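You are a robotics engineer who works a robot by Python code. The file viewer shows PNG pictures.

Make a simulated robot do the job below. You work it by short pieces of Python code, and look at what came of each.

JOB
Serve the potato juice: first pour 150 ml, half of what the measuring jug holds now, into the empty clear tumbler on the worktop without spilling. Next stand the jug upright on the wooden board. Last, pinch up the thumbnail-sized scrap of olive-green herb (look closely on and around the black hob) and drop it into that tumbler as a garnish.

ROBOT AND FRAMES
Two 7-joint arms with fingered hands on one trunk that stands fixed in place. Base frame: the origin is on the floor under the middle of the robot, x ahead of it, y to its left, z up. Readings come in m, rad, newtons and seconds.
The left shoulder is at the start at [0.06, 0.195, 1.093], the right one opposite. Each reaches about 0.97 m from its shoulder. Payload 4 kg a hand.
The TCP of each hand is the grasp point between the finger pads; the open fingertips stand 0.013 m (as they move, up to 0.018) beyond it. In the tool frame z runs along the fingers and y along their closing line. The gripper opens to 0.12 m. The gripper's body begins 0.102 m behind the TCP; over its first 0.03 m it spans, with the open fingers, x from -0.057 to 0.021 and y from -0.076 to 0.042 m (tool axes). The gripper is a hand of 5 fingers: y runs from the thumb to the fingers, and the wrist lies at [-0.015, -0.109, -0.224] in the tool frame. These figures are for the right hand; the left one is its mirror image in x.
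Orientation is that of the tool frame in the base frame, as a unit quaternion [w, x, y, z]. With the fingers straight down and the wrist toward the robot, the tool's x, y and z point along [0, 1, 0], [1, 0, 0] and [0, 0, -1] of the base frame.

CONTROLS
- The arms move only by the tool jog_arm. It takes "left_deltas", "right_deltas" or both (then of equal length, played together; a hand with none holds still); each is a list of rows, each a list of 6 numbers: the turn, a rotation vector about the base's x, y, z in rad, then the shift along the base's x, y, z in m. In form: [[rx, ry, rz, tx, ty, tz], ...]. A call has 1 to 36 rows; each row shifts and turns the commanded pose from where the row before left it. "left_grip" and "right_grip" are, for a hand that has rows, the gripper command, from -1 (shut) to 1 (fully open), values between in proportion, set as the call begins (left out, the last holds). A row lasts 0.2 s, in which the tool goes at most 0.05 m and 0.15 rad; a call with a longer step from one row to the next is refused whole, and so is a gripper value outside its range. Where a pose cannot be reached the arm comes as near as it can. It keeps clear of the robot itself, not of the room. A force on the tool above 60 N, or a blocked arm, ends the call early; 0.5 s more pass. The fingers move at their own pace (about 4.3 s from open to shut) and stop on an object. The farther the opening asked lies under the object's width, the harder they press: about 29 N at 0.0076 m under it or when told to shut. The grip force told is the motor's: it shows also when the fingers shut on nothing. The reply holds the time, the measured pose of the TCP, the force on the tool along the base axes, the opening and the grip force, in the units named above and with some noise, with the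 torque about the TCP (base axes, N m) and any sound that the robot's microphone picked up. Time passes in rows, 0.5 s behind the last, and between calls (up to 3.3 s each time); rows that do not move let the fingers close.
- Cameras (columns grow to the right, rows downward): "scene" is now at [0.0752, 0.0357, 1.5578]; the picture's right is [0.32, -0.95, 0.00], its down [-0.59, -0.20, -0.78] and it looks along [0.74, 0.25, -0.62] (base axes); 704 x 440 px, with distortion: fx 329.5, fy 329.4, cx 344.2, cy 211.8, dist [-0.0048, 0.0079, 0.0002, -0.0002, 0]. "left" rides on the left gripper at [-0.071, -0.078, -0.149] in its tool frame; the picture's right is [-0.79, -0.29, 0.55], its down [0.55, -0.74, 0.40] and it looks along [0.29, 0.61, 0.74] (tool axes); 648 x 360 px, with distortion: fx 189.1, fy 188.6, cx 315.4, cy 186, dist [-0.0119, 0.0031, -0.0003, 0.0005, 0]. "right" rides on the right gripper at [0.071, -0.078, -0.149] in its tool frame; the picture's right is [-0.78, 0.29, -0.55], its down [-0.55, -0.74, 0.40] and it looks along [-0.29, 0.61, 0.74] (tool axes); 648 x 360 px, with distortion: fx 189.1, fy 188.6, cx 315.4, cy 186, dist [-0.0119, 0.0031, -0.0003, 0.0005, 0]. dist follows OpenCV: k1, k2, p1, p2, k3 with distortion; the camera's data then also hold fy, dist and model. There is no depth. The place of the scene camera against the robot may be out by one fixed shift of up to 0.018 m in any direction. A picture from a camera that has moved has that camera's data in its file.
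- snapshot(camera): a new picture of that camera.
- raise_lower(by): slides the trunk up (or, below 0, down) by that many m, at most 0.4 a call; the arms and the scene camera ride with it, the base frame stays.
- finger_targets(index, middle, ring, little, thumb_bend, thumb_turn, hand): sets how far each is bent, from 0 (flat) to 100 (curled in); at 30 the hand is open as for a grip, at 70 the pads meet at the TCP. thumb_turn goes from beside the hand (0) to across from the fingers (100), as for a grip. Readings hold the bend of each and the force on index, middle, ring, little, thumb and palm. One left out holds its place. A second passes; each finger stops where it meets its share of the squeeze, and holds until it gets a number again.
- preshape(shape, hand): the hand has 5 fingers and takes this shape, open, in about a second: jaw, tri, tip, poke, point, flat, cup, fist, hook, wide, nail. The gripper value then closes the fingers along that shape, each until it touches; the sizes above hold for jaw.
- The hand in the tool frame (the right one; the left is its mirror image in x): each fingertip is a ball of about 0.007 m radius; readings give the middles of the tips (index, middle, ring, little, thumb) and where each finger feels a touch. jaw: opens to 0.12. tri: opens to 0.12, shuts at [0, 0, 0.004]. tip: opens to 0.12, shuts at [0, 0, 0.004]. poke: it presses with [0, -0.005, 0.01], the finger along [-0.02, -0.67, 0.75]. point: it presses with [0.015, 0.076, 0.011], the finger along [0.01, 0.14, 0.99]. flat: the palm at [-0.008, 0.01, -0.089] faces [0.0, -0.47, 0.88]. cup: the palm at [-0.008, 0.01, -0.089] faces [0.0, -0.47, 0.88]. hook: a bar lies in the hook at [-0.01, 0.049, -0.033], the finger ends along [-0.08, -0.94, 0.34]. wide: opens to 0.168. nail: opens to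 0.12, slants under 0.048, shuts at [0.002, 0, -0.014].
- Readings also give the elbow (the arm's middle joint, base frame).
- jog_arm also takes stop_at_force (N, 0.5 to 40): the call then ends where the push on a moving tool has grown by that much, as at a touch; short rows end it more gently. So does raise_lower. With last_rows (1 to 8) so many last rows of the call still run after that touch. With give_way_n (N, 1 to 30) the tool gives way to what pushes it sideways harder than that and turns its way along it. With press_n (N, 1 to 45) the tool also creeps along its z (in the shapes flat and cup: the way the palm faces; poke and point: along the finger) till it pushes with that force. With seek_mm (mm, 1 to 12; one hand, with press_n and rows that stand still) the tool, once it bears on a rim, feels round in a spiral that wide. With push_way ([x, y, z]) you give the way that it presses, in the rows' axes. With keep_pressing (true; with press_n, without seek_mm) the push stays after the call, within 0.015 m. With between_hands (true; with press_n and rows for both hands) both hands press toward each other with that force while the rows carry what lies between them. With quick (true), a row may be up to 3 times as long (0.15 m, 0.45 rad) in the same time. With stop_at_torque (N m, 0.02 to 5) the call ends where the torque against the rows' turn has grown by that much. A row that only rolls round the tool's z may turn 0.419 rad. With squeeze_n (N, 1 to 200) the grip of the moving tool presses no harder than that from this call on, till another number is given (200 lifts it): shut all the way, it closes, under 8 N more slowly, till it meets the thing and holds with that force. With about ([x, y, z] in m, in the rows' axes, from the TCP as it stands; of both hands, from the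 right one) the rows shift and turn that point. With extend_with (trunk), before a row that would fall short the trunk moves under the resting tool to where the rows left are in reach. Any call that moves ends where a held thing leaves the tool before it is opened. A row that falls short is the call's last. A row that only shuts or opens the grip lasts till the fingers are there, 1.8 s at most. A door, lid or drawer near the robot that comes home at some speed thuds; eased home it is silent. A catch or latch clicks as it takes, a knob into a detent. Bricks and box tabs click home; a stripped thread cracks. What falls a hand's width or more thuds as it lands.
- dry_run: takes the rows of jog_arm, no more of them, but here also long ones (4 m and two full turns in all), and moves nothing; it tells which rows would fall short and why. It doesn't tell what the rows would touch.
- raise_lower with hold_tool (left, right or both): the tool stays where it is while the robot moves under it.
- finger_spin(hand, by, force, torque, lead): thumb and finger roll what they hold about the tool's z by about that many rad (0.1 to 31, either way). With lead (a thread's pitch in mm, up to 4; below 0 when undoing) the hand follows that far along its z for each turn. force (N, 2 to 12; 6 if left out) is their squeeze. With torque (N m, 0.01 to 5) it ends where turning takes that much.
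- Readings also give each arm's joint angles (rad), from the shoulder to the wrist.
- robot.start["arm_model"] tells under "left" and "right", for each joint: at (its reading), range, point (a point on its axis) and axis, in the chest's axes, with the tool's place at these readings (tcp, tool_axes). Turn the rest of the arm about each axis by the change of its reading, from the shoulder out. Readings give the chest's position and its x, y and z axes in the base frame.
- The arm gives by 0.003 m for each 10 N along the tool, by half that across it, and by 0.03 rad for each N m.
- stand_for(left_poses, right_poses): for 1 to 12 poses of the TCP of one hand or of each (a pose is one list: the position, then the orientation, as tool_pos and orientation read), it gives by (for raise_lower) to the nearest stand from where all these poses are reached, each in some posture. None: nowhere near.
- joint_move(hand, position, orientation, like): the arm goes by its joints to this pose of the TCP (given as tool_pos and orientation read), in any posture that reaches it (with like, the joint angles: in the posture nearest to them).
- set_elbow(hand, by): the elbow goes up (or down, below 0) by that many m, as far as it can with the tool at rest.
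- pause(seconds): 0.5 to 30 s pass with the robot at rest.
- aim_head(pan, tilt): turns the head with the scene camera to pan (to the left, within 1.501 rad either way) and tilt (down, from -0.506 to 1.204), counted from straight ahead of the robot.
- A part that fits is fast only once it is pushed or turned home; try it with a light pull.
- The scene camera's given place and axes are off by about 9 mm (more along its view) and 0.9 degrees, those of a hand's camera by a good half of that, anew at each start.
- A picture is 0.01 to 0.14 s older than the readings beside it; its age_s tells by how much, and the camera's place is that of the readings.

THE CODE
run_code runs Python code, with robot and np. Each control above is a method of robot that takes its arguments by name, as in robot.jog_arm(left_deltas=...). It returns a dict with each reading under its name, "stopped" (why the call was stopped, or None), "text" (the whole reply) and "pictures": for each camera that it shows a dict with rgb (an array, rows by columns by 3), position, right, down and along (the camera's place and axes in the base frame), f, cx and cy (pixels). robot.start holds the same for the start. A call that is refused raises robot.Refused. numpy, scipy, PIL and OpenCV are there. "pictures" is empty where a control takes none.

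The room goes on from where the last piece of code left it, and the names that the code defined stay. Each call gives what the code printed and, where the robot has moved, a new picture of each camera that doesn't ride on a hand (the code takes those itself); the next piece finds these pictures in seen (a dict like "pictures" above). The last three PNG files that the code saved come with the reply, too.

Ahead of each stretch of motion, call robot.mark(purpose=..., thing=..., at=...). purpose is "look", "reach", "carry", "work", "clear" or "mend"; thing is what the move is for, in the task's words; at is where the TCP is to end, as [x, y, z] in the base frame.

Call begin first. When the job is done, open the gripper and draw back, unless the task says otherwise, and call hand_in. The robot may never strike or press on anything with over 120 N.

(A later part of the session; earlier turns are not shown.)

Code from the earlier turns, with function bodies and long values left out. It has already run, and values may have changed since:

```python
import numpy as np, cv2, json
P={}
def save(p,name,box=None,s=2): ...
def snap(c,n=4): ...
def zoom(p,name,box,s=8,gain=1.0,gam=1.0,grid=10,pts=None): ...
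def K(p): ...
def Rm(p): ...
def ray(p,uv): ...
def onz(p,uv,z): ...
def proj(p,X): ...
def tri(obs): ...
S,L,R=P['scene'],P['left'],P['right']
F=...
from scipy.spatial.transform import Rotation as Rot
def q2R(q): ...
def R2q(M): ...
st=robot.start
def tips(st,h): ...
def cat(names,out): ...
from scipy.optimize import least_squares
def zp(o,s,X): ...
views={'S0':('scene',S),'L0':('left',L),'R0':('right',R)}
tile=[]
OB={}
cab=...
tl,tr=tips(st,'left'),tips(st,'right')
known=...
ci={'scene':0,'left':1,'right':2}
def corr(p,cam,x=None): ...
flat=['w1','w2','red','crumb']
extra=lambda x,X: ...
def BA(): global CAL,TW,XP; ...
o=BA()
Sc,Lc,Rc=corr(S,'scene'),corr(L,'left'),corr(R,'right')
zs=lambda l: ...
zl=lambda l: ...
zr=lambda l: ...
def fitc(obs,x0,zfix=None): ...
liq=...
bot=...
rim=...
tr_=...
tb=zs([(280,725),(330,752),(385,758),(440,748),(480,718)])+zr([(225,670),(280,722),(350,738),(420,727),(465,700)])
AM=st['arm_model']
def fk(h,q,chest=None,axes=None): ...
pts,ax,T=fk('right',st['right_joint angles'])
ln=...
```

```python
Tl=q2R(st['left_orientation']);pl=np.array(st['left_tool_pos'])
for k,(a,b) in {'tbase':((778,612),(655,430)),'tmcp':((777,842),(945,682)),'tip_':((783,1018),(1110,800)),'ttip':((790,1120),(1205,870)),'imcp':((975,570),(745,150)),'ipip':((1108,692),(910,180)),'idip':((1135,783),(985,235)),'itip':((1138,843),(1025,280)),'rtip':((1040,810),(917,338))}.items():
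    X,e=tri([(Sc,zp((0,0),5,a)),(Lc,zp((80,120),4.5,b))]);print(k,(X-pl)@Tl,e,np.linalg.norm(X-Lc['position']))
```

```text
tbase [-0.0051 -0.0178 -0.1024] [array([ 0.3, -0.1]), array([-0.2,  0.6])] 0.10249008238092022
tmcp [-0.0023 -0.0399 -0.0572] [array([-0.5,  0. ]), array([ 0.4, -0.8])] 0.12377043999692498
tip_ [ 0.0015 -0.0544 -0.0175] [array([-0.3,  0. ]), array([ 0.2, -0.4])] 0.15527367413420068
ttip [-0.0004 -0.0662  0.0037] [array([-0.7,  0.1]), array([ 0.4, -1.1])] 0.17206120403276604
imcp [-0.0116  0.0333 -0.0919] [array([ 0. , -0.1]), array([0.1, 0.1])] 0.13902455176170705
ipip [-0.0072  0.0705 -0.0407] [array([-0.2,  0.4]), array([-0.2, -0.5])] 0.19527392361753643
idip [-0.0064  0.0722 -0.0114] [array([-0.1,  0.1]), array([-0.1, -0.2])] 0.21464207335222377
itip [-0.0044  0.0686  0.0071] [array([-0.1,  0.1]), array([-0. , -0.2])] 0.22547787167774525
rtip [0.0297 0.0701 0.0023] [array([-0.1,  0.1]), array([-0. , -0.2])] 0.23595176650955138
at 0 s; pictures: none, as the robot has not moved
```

```python
for t in np.arange(.06,.14,.01): print(round(t,2),proj(Sc,pts[5]+ax[5]*t)[0],np.linalg.norm(pts[5]+ax[5]*t-Sc['position']))
rv=lambda v:Rot.from_rotvec(v).as_matrix()
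Rz=lambda d:rv([0,0,np.radians(d)])
def fkf(h,q,dz=0):
    m=AM[h];Rr=np.eye(3);t=np.zeros(3);Pp=[];A=[]
    for i in range(7):
        p=np.array(m['point'][i]);a=np.array(m['axis'][i]);a=a/np.linalg.norm(a)
        Pp.append(Rr@p+t);A.append(Rr@a)
        Q=cv2.Rodrigues(a*(q[i]-m['at'][i]))[0]
        t=t+Rr@(p-Q@p);Rr=Rr@Q
    Pp.append(Rr@np.array(m['tcp'])+t)
    return np.array(Pp)+np.array(st['chest position'])+[0,0,dz-.0015],np.array(A),Rr@np.array(m['tool_axes']).T
def ik(h,p,T,q0,dz=0,it=60):
    q=np.array(q0,float);rg=np.array(AM[h]['range'])
    for _ in range(it):
        Pp,A,Tc=fkf(h,q,dz)
        e=np.r_[p-Pp[7],.3*Rot.from_matrix(T@Tc.T).as_rotvec()]
        if np.linalg.norm(e)<2e-4:break
        J=np.vstack([np.cross(A,Pp[7]-Pp[:7]).T,.3*A.T])
        dq=J.T@np.linalg.solve(J@J.T+1e-4*np.eye(6),e)
        dq*=min(1,.3/np.abs(dq).max())
        q=np.clip(q+dq,rg[:,0]+.03,rg[:,1]-.03)
    return q,np.linalg.norm(e)
ZW=0.899
JUG=np.array([.7522,.0323,ZW]);SPA=-100.7
TUM=np.array([.7072,.2113,ZW])
def Tgr(a,pitch):
    T0=np.array([[0,0,1],[0,-1,0],[1,0,0.]]).T
    return Rz(a)@rv([0,np.radians(pitch),0])@T0
def grasp(a,pitch,hh):
    T=Tgr(a,pitch);return JUG+[0,0,hh]-T@np.array([0,.011,-.012]),T
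def dirv(az):return np.array([np.cos(np.radians(az)),np.sin(np.radians(az)),0])
def pourpose(pg,Tg,az,tilt,lip):
    lip0=JUG+dirv(SPA)*.0735+[0,0,.144]
    Q=rv(np.radians(tilt)*dirv(az+90))@Rz(az-SPA)
    return lip+Q@(pg-lip0),Q@Tg
def track(h,q,poses,dz=0,n=12):
    Pp,A,T=fkf(h,q,dz);p=Pp[7]
    for name,(p1,T1) in poses:
        w=Rot.from_matrix(T1@T.T).as_rotvec()
        for s in np.linspace(0,1,n)[1:]:
            q,e=ik(h,p+(p1-p)*s,rv(w*s)@T,q,dz)
        p,T=p1,T1;Pp,A,_=fkf(h,q,dz)
        print(name,'e%.3f'%e,np.round(q,2),'tcp',np.round(p,3),'elb',np.round(Pp[3],2),'wr',np.round(Pp[5],3),'disc',np.round(Pp[5]+.1*A[5],3))
    return q
pg,Tg=grasp(20,8,.082)
az=-20
lip=TUM+[0,0,.112]-dirv(az)*.015
poses=[('grasp',(pg,Tg)),('over',pourpose(pg,Tg,az,20,lip+[0,0,.05]-dirv(az)*.04)),('pour',pourpose(pg,Tg,az,75,lip)),('back',pourpose(pg,Tg,az,10,lip+[0,-.05,.1])),('place',(np.array([.94,.1,.995]),Rz(30)@Tg))]
track('right',st['right_joint angles'],poses)
rng=np.random.default_rng(0);rg=np.array(AM['right']['range'])
sol=[]
for i in range(80):
    q,e=ik('right',pg,Tg,rng.uniform(rg[:,0],rg[:,1]))
    if e<1e-3: sol.append(q)
for q in sorted(sol,key=lambda q:(q[5]>0,fkf('right',q)[0][3,2])):
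    Pp,A,_=fkf('right',q);print(np.round(q,2),np.round(Pp[3],2),np.round(A[5],2))
```

```text
0.06 [518.1924 124.8073] 0.2944677490582962
0.07 [509.5762 134.1174] 0.28945923370661303
0.08 [500.9349 143.4571] 0.28471399061616115
0.09 [492.2671 152.8275] 0.28024539364481865
0.1 [483.5712 162.2298] 0.27606687703833516
0.11 [474.8462 171.6645] 0.27219180051621533
0.12 [466.0911 181.1324] 0.26863329590878904
0.13 [457.3052 190.6339] 0.2654040971902635
0.14 [448.4879 200.1692] 0.26251635696074016
grasp e0.195 [ 0.41  1.58  0.97  1.78 -2.83  1.65  2.97] tcp [0.76  0.047 0.979] elb [ 0.39 -0.29  1.03] wr [0.51  0.053 0.994] disc [0.458 0.039 0.909]
over e0.000 [ 0.57  1.93  1.37  1.94 -2.57  0.51  2.36] tcp [0.558 0.27  1.032] elb [ 0.36 -0.29  0.92] wr [0.497 0.029 1.04 ] disc [0.415 0.058 0.991]
pour e0.000 [ 0.53  1.94  1.58  1.86 -1.99  0.59  2.78] tcp [0.615 0.25  1.081] elb [ 0.36 -0.28  0.93] wr [0.551 0.01  1.065] disc [0.454 0.037 1.068]
back e0.000 [ 0.64  1.73  1.4   1.93 -2.33  0.41  2.12] tcp [0.602 0.205 1.064] elb [ 0.36 -0.34  0.97] wr [ 0.539 -0.036  1.076] disc [ 0.456 -0.003  1.033]
place e0.167 [ 0.18  1.83  1.38  0.75 -2.83  0.43  2.97] tcp [0.94  0.1   0.995] elb [ 0.4  -0.18  0.99] wr [ 0.725 -0.021  0.992] disc [0.681 0.02  0.913]
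[ 0.48  2.03  1.64  1.75 -0.44 -1.55 -0.56] [ 0.36 -0.25  0.91] [-0.04 -0.47  0.88]
[ 0.48  2.03  1.64  1.75 -0.43 -1.55 -0.56] [ 0.36 -0.25  0.91] [-0.04 -0.47  0.88]
[ 0.39  1.67  1.35  1.69 -0.11 -1.65 -0.22] [ 0.4  -0.27  1.02] [ 0.07 -0.16  0.99]
[-1.33  1.88 -1.53  1.61  2.83 -0.04  0.2 ] [0.18 0.14 1.1 ] [0.19 0.24 0.95]
[-1.33  1.88 -1.53  1.61  2.83 -0.04  0.2 ] [0.18 0.14 1.1 ] [0.19 0.24 0.95]
[-1.33  1.88 -1.53  1.61  2.83 -0.04  0.2 ] [0.18 0.14 1.1 ] [0.19 0.24 0.95]
[ 0.23  1.41  1.07  1.63  0.19 -1.63  0.09] [ 0.41 -0.25  1.11] [0.15 0.13 0.98]
[ 0.21  1.38  1.04  1.62  0.22 -1.62  0.11] [ 0.41 -0.25  1.12] [0.16 0.16 0.97]
[ 0.11  1.29  0.89  1.6   0.35 -1.59  0.24] [ 0.41 -0.23  1.16] [0.19 0.27 0.94]
[ 0.07  1.25  0.82  1.59  0.41 -1.56  0.29] [ 0.4  -0.22  1.17] [0.21 0.32 0.92]
[-1.18  1.51 -1.03  1.47  1.61 -0.53  1.01] [0.22 0.1  1.2 ] [0.31 0.83 0.46]
[-0.08  1.17  0.61  1.56  0.56 -1.49  0.43] [ 0.39 -0.19  1.21] [0.24 0.44 0.86]
[ 2.01 -1.44  2.22  1.47  1.51 -0.62  1.01] [0.24 0.08 1.22] [0.31 0.83 0.46]
[ 2.01 -1.44  2.22  1.47  1.51 -0.62  1.01] [0.24 0.08 1.22] [0.31 0.83 0.46]
[ 2.01 -1.44  2.22  1.47  1.51 -0.62  1.01] [0.24 0.08 1.22] [0.31 0.83 0.46]
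[ 2.01 -1.44  2.22  1.47  1.51 -0.62  1.01] [0.24 0.08 1.22] [0.31 0.83 0.46]
[-0.14  1.14  0.52  1.55  0.62 -1.45  0.48] [ 0.39 -0.17  1.23] [0.25 0.48 0.84]
[-0.24  1.11  0.4   1.54  0.7  -1.4   0.55] [ 0.38 -0.15  1.24] [0.26 0.54 0.8 ]
[-0.26  1.11  0.36  1.54  0.72 -1.39  0.57] [ 0.38 -0.14  1.24] [0.26 0.55 0.79]
[ 2.19 -1.26  2.52  1.47  1.28 -0.85  0.95] [0.28 0.03 1.26] [0.31 0.8  0.51]
[ 2.2  -1.25  2.54  1.48  1.27 -0.87  0.94] [0.28 0.03 1.26] [0.31 0.8  0.52]
[-0.49  1.09  0.05  1.51  0.9  -1.24  0.71] [ 0.35 -0.09  1.27] [0.29 0.66 0.7 ]
[-0.51  1.09  0.02  1.51  0.91 -1.23  0.72] [ 0.35 -0.09  1.27] [0.29 0.67 0.69]
[-0.62  1.11 -0.13  1.5   0.99 -1.15  0.78] [ 0.33 -0.06  1.27] [0.29 0.71 0.64]
[0.46 2.03 1.36 1.58 2.67 1.53 2.91] [ 0.36 -0.24  0.9 ] [-0.06  0.17 -0.98]
[0.46 2.03 1.36 1.58 2.67 1.53 2.91] [ 0.36 -0.24  0.9 ] [-0.06  0.17 -0.98]
[0.46 2.03 1.36 1.58 2.67 1.53 2.91] [ 0.36 -0.24  0.9 ] [-0.06  0.17 -0.98]
[0.45 1.96 1.29 1.59 2.74 1.56 2.97] [ 0.37 -0.25  0.92] [-0.08  0.11 -0.99]
[0.45 1.96 1.29 1.59 2.74 1.56 2.97] [ 0.37 -0.25  0.92] [-0.08  0.11 -0.99]
[-1.34  1.87 -1.52  1.73 -2.83  0.07 -0.43] [0.17 0.14 1.1 ] [ 0.   -0.35  0.94]
[-1.34  1.87 -1.52  1.73 -2.83  0.07 -0.43] [0.17 0.14 1.1 ] [ 0.   -0.35  0.94]
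[-1.34  1.86 -1.51  1.74 -2.8   0.08 -0.46] [0.17 0.14 1.1 ] [-0.01 -0.39  0.92]
[ 0.14  1.3   0.61  1.73 -2.83  1.6  -2.59] [ 0.41 -0.24  1.15] [-0.26 -0.54 -0.8 ]
[ 0.06  1.23  0.5   1.75 -2.75  1.57 -2.5 ] [ 0.4  -0.23  1.17] [-0.28 -0.61 -0.75]
[-1.26  1.6  -1.22  1.83 -2.17  0.42 -1.31] [0.2  0.12 1.18] [-0.24 -0.91  0.33]
[-0.09  1.14  0.31  1.77 -2.61  1.49 -2.35] [ 0.39 -0.19  1.22] [-0.3  -0.71 -0.64]
[-0.1   1.14  0.3   1.77 -2.61  1.49 -2.35] [ 0.39 -0.19  1.22] [-0.3  -0.71 -0.64]
[ 1.97 -1.44  2.09  1.84 -2.13  0.61 -1.51] [0.23 0.09 1.23] [-0.28 -0.95  0.14]
[-1.14  1.4  -1.    1.84 -2.13  0.65 -1.55] [0.23 0.08 1.24] [-0.28 -0.95  0.1 ]
[-0.31  1.07  0.05  1.79 -2.48  1.37 -2.19] [ 0.37 -0.15  1.25] [-0.31 -0.8  -0.51]
[-0.8   1.13 -0.55  1.83 -2.24  1.04 -1.86] [ 0.31 -0.02  1.28] [-0.31 -0.93 -0.21]
[-0.7   1.1  -0.42  1.82 -2.29  1.12 -1.93] [ 0.32 -0.05  1.28] [-0.31 -0.91 -0.27]
at 0 s; pictures: none, as the robot has not moved
```

```python
pg,Tg=grasp(20,3,.076)
ppre=pg+Tg@np.array([0,.008,-.10])+[0,0,.03]
qpre,e=ik('right',ppre,Tg,[0.23,1.41,1.07,1.63,0.19,-1.63,0.09]);print(ppre,qpre,e)
q0=np.array(st['right_joint angles'])
for s in np.linspace(0,1,11):
    Pp,A,T=fkf('right',q0+(qpre-q0)*s);print(round(s,1),'tcp',np.round(Pp[7],3),'wr',np.round(Pp[5],2),'elb',np.round(Pp[3],2),'thumb',np.round(Pp[7]+T@[0,-.095,-.01],3),'fing',np.round(Pp[7]+T@[-.02,.095,-.01],3))
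poses=[('grasp',(pg,Tg)),('over',pourpose(pg,Tg,az,20,lip+[0,0,.05]-dirv(az)*.04)),('pour',pourpose(pg,Tg,az,75,lip)),('back',pourpose(pg,Tg,az,10,lip+[0,-.05,.1])),('place',(np.array([.955,.12,.987]),Rz(40)@Tg))]
track('right',qpre,poses)
def vol(tilt,rl,hl=.144,r0=.0493,k=.046,b=.003):
    th=np.radians(tilt);lev=hl*np.cos(th)-rl*np.sin(th)
    h=np.linspace(b,.144,400);r=r0+k*(h-b)
    d=np.clip((h*np.cos(th)-lev)/np.sin(th)/r,-1,1)
    return np.trapezoid(r*r*(np.arccos(d)-d*np.sqrt(1-d*d)),h)*1e6
for t in range(52,82,2):print(t,round(vol(t,.0725)),round(vol(t,.0558)),round(vol(t,.0545,.115)))
def handcam(h,p,T):
    c=corr(P[h],h);T0=q2R(st[h+'_orientation']);p0=np.array(st[h+'_tool_pos']);Q=T@T0.T
    q=dict(c);q['position']=p+Q@(c['position']-p0)
    for k in('right','down','along'):q[k]=Q@c[k]
    return q
c=handcam('right',*pourpose(pg,Tg,az,70,lip));print(c['position'],proj(c,[TUM,TUM+[0,0,.045],TUM+[0,0,.093],lip]))
```

```text
[0.6686 0.0051 1.0096] [ 0.3467  1.2827  1.0768  2.0215  0.1819 -1.8612  0.2025] 2.003838889238042e-06
0.0 tcp [ 0.488 -0.019  1.251] wr [ 0.38 -0.03  1.47] elb [ 0.1  -0.27  1.44] thumb [ 0.393 -0.019  1.26 ] fing [ 0.583 -0.039  1.261]
0.1 tcp [0.504 0.067 1.198] wr [ 0.41 -0.    1.42] elb [ 0.14 -0.25  1.43] thumb [0.412 0.045 1.209] fing [0.602 0.067 1.204]
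0.2 tcp [0.51  0.144 1.153] wr [0.44 0.02 1.36] elb [ 0.18 -0.23  1.43] thumb [0.423 0.106 1.16 ] fing [0.606 0.159 1.158]
0.3 tcp [0.512 0.207 1.123] wr [0.46 0.03 1.29] elb [ 0.22 -0.22  1.41] thumb [0.429 0.16  1.121] fing [0.607 0.229 1.131]
0.4 tcp [0.52  0.252 1.108] wr [0.47 0.04 1.23] elb [ 0.26 -0.21  1.39] thumb [0.438 0.206 1.095] fing [0.615 0.273 1.121]
0.5 tcp [0.539 0.274 1.106] wr [0.47 0.04 1.17] elb [ 0.3  -0.21  1.36] thumb [0.454 0.238 1.082] fing [0.635 0.285 1.123]
0.6 tcp [0.571 0.269 1.108] wr [0.47 0.04 1.12] elb [ 0.33 -0.22  1.32] thumb [0.482 0.254 1.078] fing [0.667 0.261 1.125]
0.7 tcp [0.611 0.236 1.104] wr [0.46 0.04 1.07] elb [ 0.36 -0.24  1.28] thumb [0.521 0.247 1.076] fing [0.702 0.202 1.116]
0.8 tcp [0.649 0.175 1.088] wr [0.45 0.04 1.04] elb [ 0.38 -0.26  1.24] thumb [0.565 0.215 1.066] fing [0.726 0.116 1.089]
0.9 tcp [0.671 0.095 1.055] wr [0.43 0.04 1.02] elb [ 0.39 -0.28  1.19] thumb [0.604 0.162 1.045] fing [0.726 0.014 1.044]
1.0 tcp [0.669 0.005 1.01 ] wr [0.42 0.03 1.01] elb [ 0.39 -0.3   1.14] thumb [0.627 0.091 1.01 ] fing [ 0.691 -0.088  0.99 ]
grasp e0.000 [ 0.23  1.43  1.03  1.63  0.1  -1.65  0.17] tcp [0.76  0.047 0.974] elb [ 0.41 -0.25  1.1 ] wr [0.512 0.072 0.971] disc [0.522 0.09  1.069]
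over e0.000 [ 0.38  1.37  1.17  1.84  0.01 -0.28  0.37] tcp [0.556 0.271 1.027] elb [ 0.4  -0.3   1.11] wr [0.489 0.032 1.017] disc [0.487 0.041 1.116]
pour e0.000 [0.33 1.25 1.12 1.64 0.55 0.03 0.91] tcp [0.611 0.251 1.079] elb [ 0.39 -0.3   1.16] wr [0.528 0.017 1.058] disc [0.565 0.016 1.151]
back e0.000 [ 0.49  1.26  1.21  1.8  -0.03 -0.11  0.3 ] tcp [0.601 0.205 1.059] elb [ 0.38 -0.35  1.14] wr [ 0.535 -0.035  1.052] disc [ 0.524 -0.023  1.151]
place e0.000 [-0.13  1.72  1.32  0.26 -0.8  -0.04  0.66] tcp [0.955 0.12  0.987] elb [ 0.4  -0.09  1.06] wr [ 0.749 -0.02   0.984] disc [0.727 0.04  1.061]
52 404 584 358
54 356 540 326
56 310 494 295
58 267 449 266
60 226 404 237
62 188 361 211
64 153 319 185
66 121 279 161
68 92 241 139
70 66 205 117
72 44 171 97
74 26 139 79
76 13 109 62
78 4 82 46
80 0 57 32
[0.6165 0.0688 1.0937] [[384.0529  39.353 ]
 [353.0085  56.5717]
 [315.0594  77.6797]
 [307.5895 102.5892]]
at 0 s; pictures: none, as the robot has not moved
```

```python
az=-38;lip=TUM+[0,0,.112]-dirv(az)*.015
p1=np.array([.60,-.01,1.07]);T1=Tgr(38,10)
q1,e=ik('right',p1,T1,[0.0,0.9,0.9,2.0,0.19,-1.4,0.2]);print(q1,e)
for s in np.linspace(0,1,11):
    Pp,A,T=fkf('right',q0+(q1-q0)*s);print(round(s,1),'tcp',np.round(Pp[7],3),'wr',np.round(Pp[5],2),'elb',np.round(Pp[3],2),'thumb',np.round(Pp[7]+T@[0,-.095,-.01],3),'fing',np.round(Pp[7]+T@[-.02,.095,-.01],3))
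poses=[('pre',(ppre,Tg)),('grasp',(pg,Tg)),('over',pourpose(pg,Tg,az,20,lip+[0,0,.05]-dirv(az)*.04)),('pour',pourpose(pg,Tg,az,70,lip)),('back',pourpose(pg,Tg,az,10,lip+[0,-.05,.1])),('place',(np.array([.94,.12,.987]),Rz(30)@Tg))]
track('right',q1,poses)
print(robot.stand_for(right_poses=[list(p)+R2q(T) for n,(p,T) in poses])['text'])
```

```text
[ 0.3753  0.6972  1.0148  2.3186  0.5441 -1.3937  0.4113] 6.479259126624718e-05
0.0 tcp [ 0.488 -0.019  1.251] wr [ 0.38 -0.03  1.47] elb [ 0.1  -0.27  1.44] thumb [ 0.393 -0.019  1.26 ] fing [ 0.583 -0.039  1.261]
0.1 tcp [0.49  0.045 1.204] wr [ 0.4  -0.02  1.43] elb [ 0.12 -0.26  1.43] thumb [0.397 0.028 1.217] fing [0.587 0.039 1.206]
0.2 tcp [0.488 0.101 1.167] wr [ 0.42 -0.02  1.38] elb [ 0.14 -0.25  1.43] thumb [0.397 0.073 1.181] fing [0.585 0.105 1.166]
0.3 tcp [0.486 0.147 1.144] wr [ 0.43 -0.01  1.33] elb [ 0.17 -0.25  1.43] thumb [0.398 0.112 1.153] fing [0.584 0.156 1.141]
0.4 tcp [0.492 0.178 1.133] wr [ 0.43 -0.02  1.28] elb [ 0.19 -0.25  1.42] thumb [0.403 0.143 1.136] fing [0.589 0.187 1.13 ]
0.5 tcp [0.506 0.193 1.129] wr [ 0.43 -0.02  1.23] elb [ 0.21 -0.25  1.41] thumb [0.415 0.165 1.126] fing [0.604 0.194 1.127]
0.6 tcp [0.529 0.189 1.127] wr [ 0.42 -0.03  1.19] elb [ 0.24 -0.26  1.39] thumb [0.435 0.174 1.12 ] fing [0.626 0.176 1.124]
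0.7 tcp [0.556 0.164 1.123] wr [ 0.41 -0.04  1.16] elb [ 0.26 -0.28  1.38] thumb [0.461 0.169 1.115] fing [0.649 0.134 1.117]
0.8 tcp [0.582 0.12  1.112] wr [ 0.4  -0.04  1.13] elb [ 0.27 -0.29  1.36] thumb [0.49  0.147 1.106] fing [0.666 0.071 1.102]
0.9 tcp [0.598 0.06  1.094] wr [ 0.38 -0.05  1.11] elb [ 0.29 -0.31  1.34] thumb [0.517 0.109 1.092] fing [ 0.667 -0.007  1.079]
1.0 tcp [ 0.6  -0.01  1.07] wr [ 0.36 -0.06  1.09] elb [ 0.3  -0.34  1.31] thumb [0.534 0.059 1.072] fing [ 0.648 -0.093  1.052]
pre e0.000 [ 0.15  1.1   0.84  1.98  0.41 -1.79  0.46] tcp [0.669 0.005 1.01 ] elb [ 0.39 -0.26  1.21] wr [0.421 0.03  1.006] disc [0.438 0.074 1.095]
grasp e0.000 [ 0.06  1.29  0.79  1.59  0.32 -1.6   0.38] tcp [0.76  0.047 0.974] elb [ 0.41 -0.21  1.16] wr [0.512 0.072 0.971] disc [0.527 0.109 1.063]
over e0.000 [ 0.08  1.28  0.98  1.83  0.01 -0.79  0.64] tcp [0.582 0.315 1.027] elb [ 0.4  -0.22  1.17] wr [0.444 0.108 1.017] disc [0.426 0.135 1.111]
pour e0.000 [ 0.26  1.41  1.23  1.75  0.27 -0.55  1.02] tcp [0.623 0.283 1.071] elb [ 0.41 -0.26  1.12] wr [0.474 0.085 1.05 ] disc [0.494 0.083 1.148]
back e0.000 [ 0.22  1.1   0.98  1.9  -0.03 -0.66  0.59] tcp [0.62  0.236 1.059] elb [ 0.38 -0.28  1.21] wr [0.483 0.028 1.052] disc [0.455 0.062 1.142]
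place e0.000 [-0.09  1.52  0.73  0.64  0.08 -0.45  0.4 ] tcp [0.94  0.12  0.987] elb [ 0.41 -0.14  1.1 ] wr [0.713 0.018 0.984] disc [0.707 0.06  1.075]
by: None
at 0 s; pictures: scene
```

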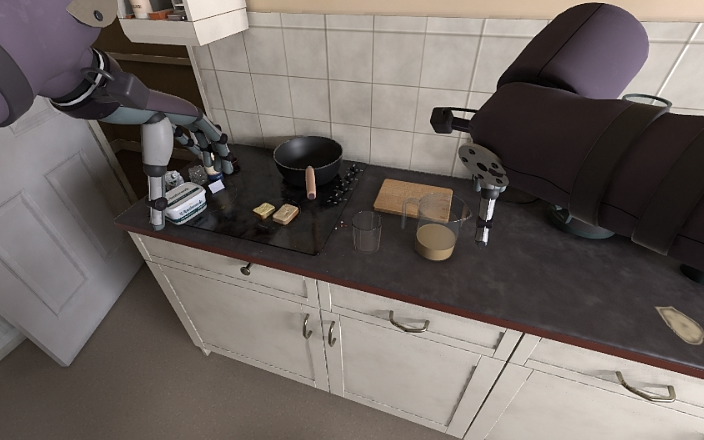

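```python
def sf(h,p,T): return robot.stand_for(**{h+'_poses':[[float(x) for x in list(p)+R2q(T)]]})['text']
for n,(p,T) in [('p1',(p1,T1))]+poses: print(n,sf('right',p,T))
def row(pa,Ta,pb,Tb): return [float(x) for x in np.r_[Rot.from_matrix(Tb@Ta.T).as_rotvec(),np.array(pb)-pa]]
pr0,Tr0=np.array(st['right_tool_pos']),q2R(st['right_orientation'])
seq=[(pr0,Tr0),(p1,T1)]+[x for n,x in poses]
print(robot.dry_run(right_deltas=[row(*a,*b) for a,b in zip(seq,seq[1:])]))
```

```text
p1 by: 0.0
pre by: 0.0
grasp by: 0.0
over by: 0.0
pour by: 0.0
back by: 0.0
place by: None
{'stopped': None, 'text': 'every row is in reach\nright fingertips at the last pose, as now bent (base frame): [[0.995, 0.08, 0.994], [0.994, 0.08, 0.977], [0.991, 0.075, 0.96], [0.98, 0.06, 0.946], [0.89, 0.164, 0.988]]', 'every row is in reach': '', 'right fingertips at the last pose, as now bent (base frame)': [[0.995, 0.08, 0.994], [0.994, 0.08, 0.977], [0.991, 0.075, 0.96], [0.98, 0.06, 0.946], [0.89, 0.164, 0.988]], 'pictures': {}}
at 0 s; pictures: scene
```

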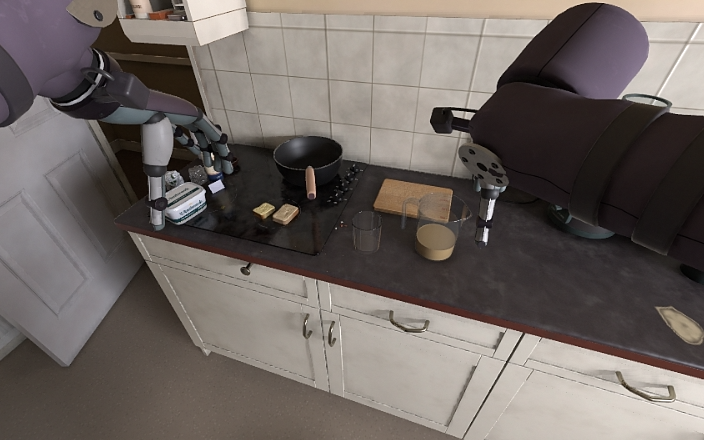

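```python
fl=lambda v:[float(x) for x in v]
robot.mark(purpose='reach',thing='measuring jug',at=fl(pg))
r=robot.joint_move(hand='right',position=fl(p1),orientation=fl(R2q(T1)),like=fl(q1))
r=robot.preshape(shape='wide',hand='right')
print(r['text'])
R1=snap('right');S1=snap('scene')
zoom(R1,'r.png',(0,0,648,360),2.3,1.3,.8,grid=20)
```

```text
time_s: 5.7
left_tool_pos: [0.3396, 0.3515, 1.3097]
left_orientation: [-0.001, 0.708, 0.707, -0.001]
left_force: [-0.8, 0.2, -0.1]
left_wrist_torque: [-0.05, 0.02, -0.01]
left_width: 0.1199
left_grip_force: 0.0
left_shape: jaw
left_bend: [30.0, 30.0, 30.0, 30.0, 30.0, 97.0]
left_finger forces: [0.0, 0.0, 0.1, 0.0, 0.0, 0.0]
left_fingertips: [[-0.0063, 0.0673, 0.0052], [0.0113, 0.0668, 0.0055], [0.0281, 0.0685, 0.0], [0.043, 0.0688, -0.0185], [-0.0003, -0.0668, 0.002]]
left_joint angles: [0.328, -0.571, 0.278, 1.82, -0.11, 1.199, -0.154]
left_elbow: [-0.0889, 0.2443, 1.4157]
right_tool_pos: [0.5988, -0.0098, 1.0707]
right_orientation: [-0.21, 0.724, 0.251, 0.607]
right_force: [0.1, 0.1, 0.0]
right_wrist_torque: [-0.01, 0.0, 0.01]
right_width: 0.1665
right_grip_force: 0.1
right_shape: wide
right_bend: [18.0, 20.0, 20.0, 9.0, 0.0, 98.0]
right_finger forces: [0.1, 0.1, 0.0, 0.0, 0.0, 0.0]
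right_fingertips: [[0.0061, 0.0898, -0.0116], [-0.0116, 0.0881, -0.0094], [-0.0279, 0.0872, -0.0132], [-0.045, 0.0864, -0.0308], [-0.0002, -0.0901, -0.014]]
right_joint angles: [0.344, 0.674, 0.977, 2.321, 0.552, -1.381, 0.442]
right_elbow: [0.294, -0.3299, 1.3221]
trunk travel left (down, up): [-0.515, 0.075]
chest position: [0.0008, 0.001, 1.0941]
chest axes: [[1.0, 0.0, -0.0009], [0.0, 1.0, -0.0003], [0.0009, 0.0003, 1.0]]
head pan, tilt: [0.323, 0.672]
at 6 s; pictures: scene, r.png
```

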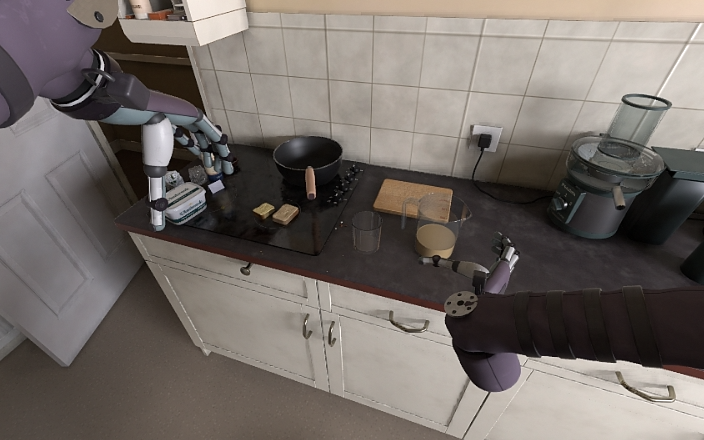

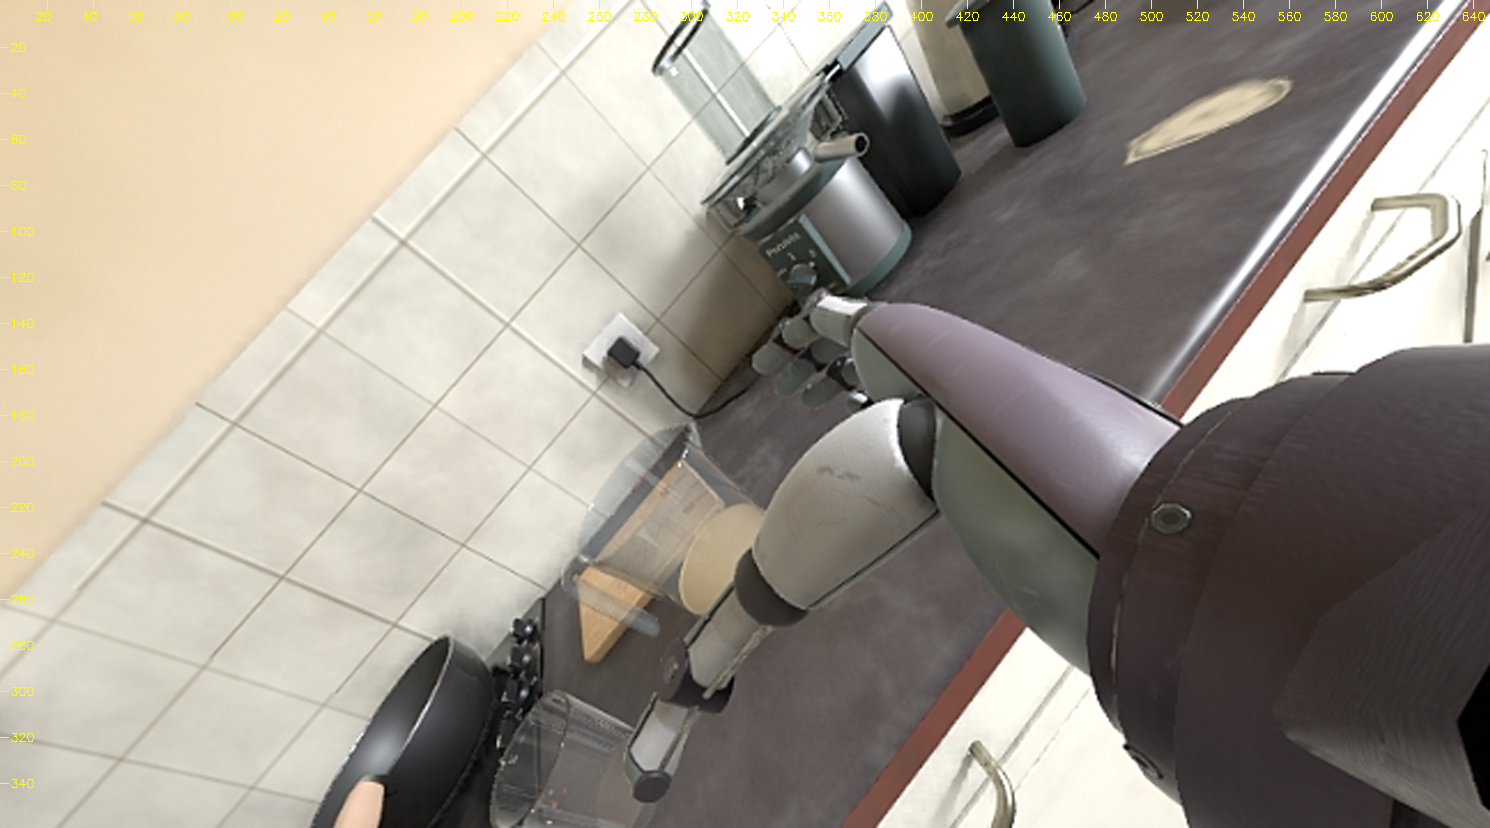

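```python
def circ(c,r,n=40): 
    a=np.linspace(0,2*np.pi,n,endpoint=False);return np.array(c)+np.c_[r*np.cos(a),r*np.sin(a),0*a]
def tilepts(): return {(c,rw):np.array([TW[0]+TW[1]*TW[2+c],TW[2+c],TW[11+rw]]) for c in range(9) for rw in range(3)}
R1c=corr(R1,'right')
M=np.vstack([circ(JUG+[0,0,.144],.058),circ(JUG+[0,0,.043],.051),circ(TUM+[0,0,.093],.039),XP['spout'],XP['hend'],XP['w1'],XP['w2'],XP['b_fl'],XP['b_nl'],XP['b_fr']]+list(tilepts().values()))
zoom(R1c,'r.png',(200,170,350,360),6,1.3,.9,pts=proj(R1c,M))
zoom(R1c,'r2.png',(40,30,340,330),4,1.0,1.2,pts=proj(R1c,M))
print({k:np.round((proj(R1c,v)[0]-[40,30]+.5)*4) for k,v in tilepts().items()})
```

```text
{(0, 0): array([ 166., 1404.]), (0, 1): array([ -86., 1373.]), (0, 2): array([-420., 1342.]), (1, 0): array([ 297., 1253.]), (1, 1): array([  70., 1202.]), (1, 2): array([-220., 1143.]), (2, 0): array([ 421., 1109.]), (2, 1): array([ 213., 1042.]), (2, 2): array([-45., 961.]), (3, 0): array([541., 970.]), (3, 1): array([349., 889.]), (3, 2): array([115., 791.]), (4, 0): array([659., 833.]), (4, 1): array([483., 739.]), (4, 2): array([268., 624.]), (5, 0): array([774., 700.]), (5, 1): array([612., 593.]), (5, 2): array([416., 464.]), (6, 0): array([885., 571.]), (6, 1): array([736., 453.]), (6, 2): array([557., 311.]), (7, 0): array([996., 444.]), (7, 1): array([860., 315.]), (7, 2): array([697., 160.]), (8, 0): array([1104.,  320.]), (8, 1): array([980., 181.]), (8, 2): array([833.,  15.])}
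at 6 s; pictures: r.png, r2.png
```

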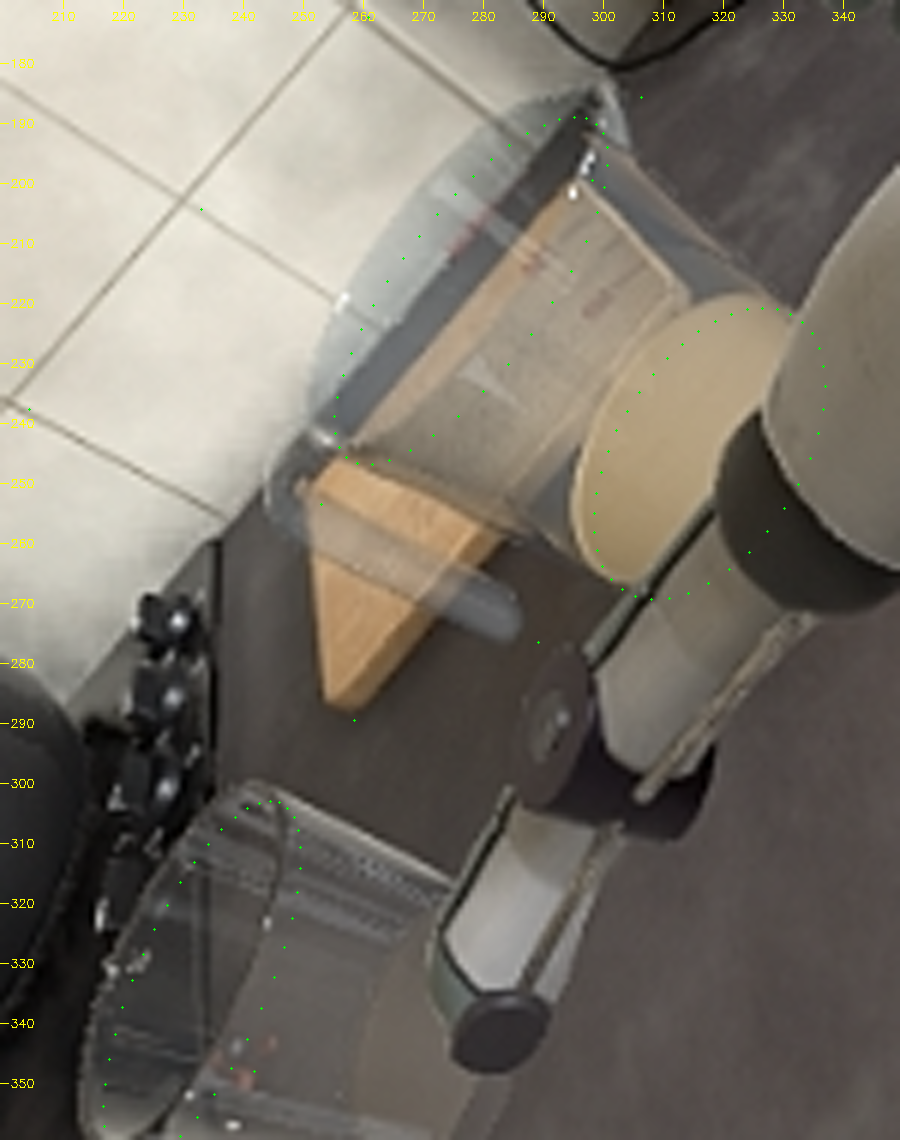

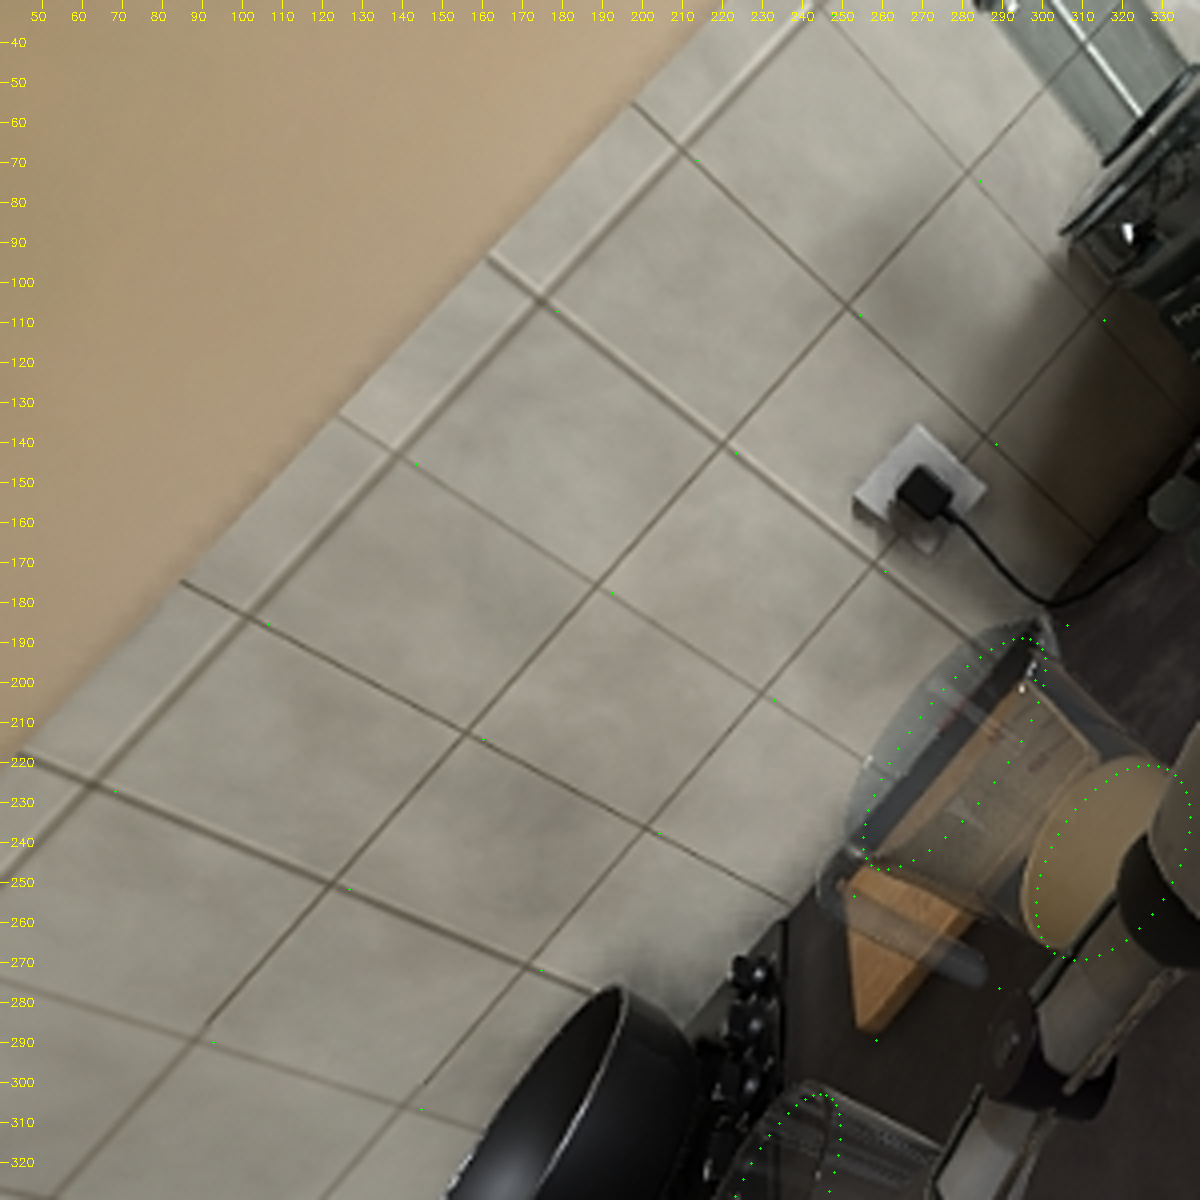

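```python
views['R1']=('right',R1)
for (c,rw),X in {(2,0):(405,1104),(2,1):(193,1037),(3,0):(527,964),(3,1):(332,882),(3,2):(95,783),(4,0):(646,827),(4,1):(466,731),(4,2):(249,615),(5,0):(762,693),(5,1):(597,584),(5,2):(398,455),(6,0):(874,565),(6,1):(722,446),(6,2):(540,302),(7,0):(985,436),(7,1):(847,306),(7,2):(681,149),(8,1):(968,172),(8,0):(1093,312)}.items(): tile.append(('R1',c,rw,zp((40,30),4,X)))
z1=lambda X:zp((200,170),6,X)
OB['hend'].append(('R1',z1((517,632)),1.2));OB['spout'].append(('R1',z1((603,83)),1.2));OB['b_nl'].append(('R1',z1((328,705)),1));OB['b_fl'].append(('R1',z1((305,492)),1))
OB['w1'].append(('R1',z1((190,1095)),.6));OB['w2'].append(('R1',z1((233,1125)),.6))
print([proj(R1c,XP[k]) for k in ('w1','w2','red')],z1((190,1095)),z1((233,1125)))
OB['w1'].pop();OB['w2'].pop()
o=BA()
def rec(obs):
    out=[]
    for p,uv in obs:
        for n,(c,v) in views.items():
            if v['rgb'] is p['rgb']: out.append((corr(v,c),uv))
    return out
zr1=lambda l:[(R1c,z1(X)) for X in l]
liq+=zr1([(573,500),(595,415),(660,330),(735,293),(780,307),(590,560)])
rim+=zr1([(308,400),(343,298),(420,185),(500,118),(340,445)])
tr_+=zr1([(78,1100),(110,970),(165,860),(245,782),(288,830),(268,920),(225,1030),(170,1120)])
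print('liq',*fitc(rec(liq),[.75,.03,.945,.05]));print('bot',*fitc(rec(bot),[.75,.03,.9,.05]));print('rim',*fitc(rec(rim),[.75,.03,1.04,.055]));print('trim',*fitc(rec(tr_),[.70,.21,1.0,.04]));print('tb',*fitc(rec(tb),[.70,.21,.9,.035],TW[-1]))
```

```text
[array([[241.8465, 348.0331]]), array([[239.5537, 367.6727]]), array([[243.1696, 354.0859]])] (231.16666666666666, 352.0) (238.33333333333334, 357.0)
rms 0.49692620688661676 2.6591907510499113
[[ 0.0077  0.015  -0.0183 -0.0111  0.0043  0.0003]
 [-0.0068 -0.0019  0.      0.0009 -0.0028 -0.0055]
 [ 0.0047 -0.006  -0.0062  0.0012  0.0034 -0.0106]]
[[0.0027 0.0025 0.0012 0.0021 0.0022 0.0023]
 [0.0029 0.0022 0.0017 0.0011 0.0014 0.0022]
 [0.0021 0.0023 0.0017 0.0012 0.0011 0.002 ]]
[ 1.1201  0.0016  0.9106  0.7609  0.6123  0.4633  0.313   0.1636  0.0166
 -0.1334 -0.2834  1.0612  1.2109  1.3589  0.9118] [0.0041 0.0051 0.0015 0.0043]
w1 [0.7725 0.306  0.9118]
w2 [0.7399 0.3129 0.9119]
red [0.7563 0.3014 0.9124]
b_fl [1.0219 0.2331 0.925 ]
b_fr [1.0166 0.0037 0.9286]
b_nl [0.8584 0.2331 0.9215]
b_nr [0.844  0.0073 0.9311]
spout [ 0.7251 -0.0366  1.0579]
hend [0.762  0.1229 0.9412]
liq [0.7373 0.0333 0.9585]
tumtop [0.6932 0.2079 1.0067]
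hl [0.5918 0.1083 0.7971]
hr [0.5931 0.0135 0.7952]
d1 [0.5909 0.32   0.1421]
d2 [ 0.586  -0.1965  0.1555]
At [0.5897 0.3615 0.6695]
Bt [0.5894 0.277  0.6707]
crumb [0.58   0.2792 0.9111]
liq [0.7433 0.0323 0.9549 0.0503] [ 0.4 -1.9  0.5  1.5 -1.5 -2.1 -0.9  1.6  0.4 -1.3  0.5 -0.1  0.3  1.8
  1.  -0.6  0.1 -0.9  0.6 -0.1  0.9 -0.8 -0.8  1.   1.   0.5  0.2 -1.7]
bot [0.7412 0.0328 0.9148 0.0481] [ 1.1  0.6 -0.2 -1.6 -0.6 -0.  -0.3  0.7  0.9 -2.3 -0.1  0.6  1. ]
rim [0.7423 0.0312 1.0553 0.0586] [-1.3 -1.  -0.2  1.4  0.7  0.7  1.1 -0.6 -0.4 -0.8  2.8 -1.8 -0.  -1.4
  1.3  0.5 -1.2  2.  -1.4 -0.3  2.4 -1.5 -1.2]
trim [0.6995 0.2086 1.0015 0.0393] [ 0.7  0.3  0.6  0.1 -1.5 -0.8 -1.   0.3  0.3 -1.8 -0.1  0.3 -0.8 -2.
 -1.5  1.5 -0.8 -0.6  0.1 -1.3  0.9 -1.3 -1.4  0.4  1.   0.2  1.1  1.
  2.4  0.1  0.9  2.5]
tb [0.6994 0.2091 0.9    0.0352] [ 0.3 -0.5 -1.   0.2  0.7 -0.5  1.4  0.3 -0.8 -0.1]
at 6 s; pictures: none, as the robot has not moved
```

```python
zoom(R1,'r.png',(380,0,648,360),4,1.1,1)
zoom(S1,'s.png',(460,0,704,420),3.5,1.1,1)
zoom(R,'a.png',(310,240,410,330),6,1.1,1);zoom(L,'b.png',(548,0,648,90),6,1.1,1);cat(['a.png','b.png'],'c1.png')
zoom(R1,'r.png',(380,0,648,360),4,1.1,1)
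zoom(S1,'s.png',(460,0,704,420),3.5,1.1,1)
```

```text
at 6 s; pictures: c1.png, r.png, s.png
```

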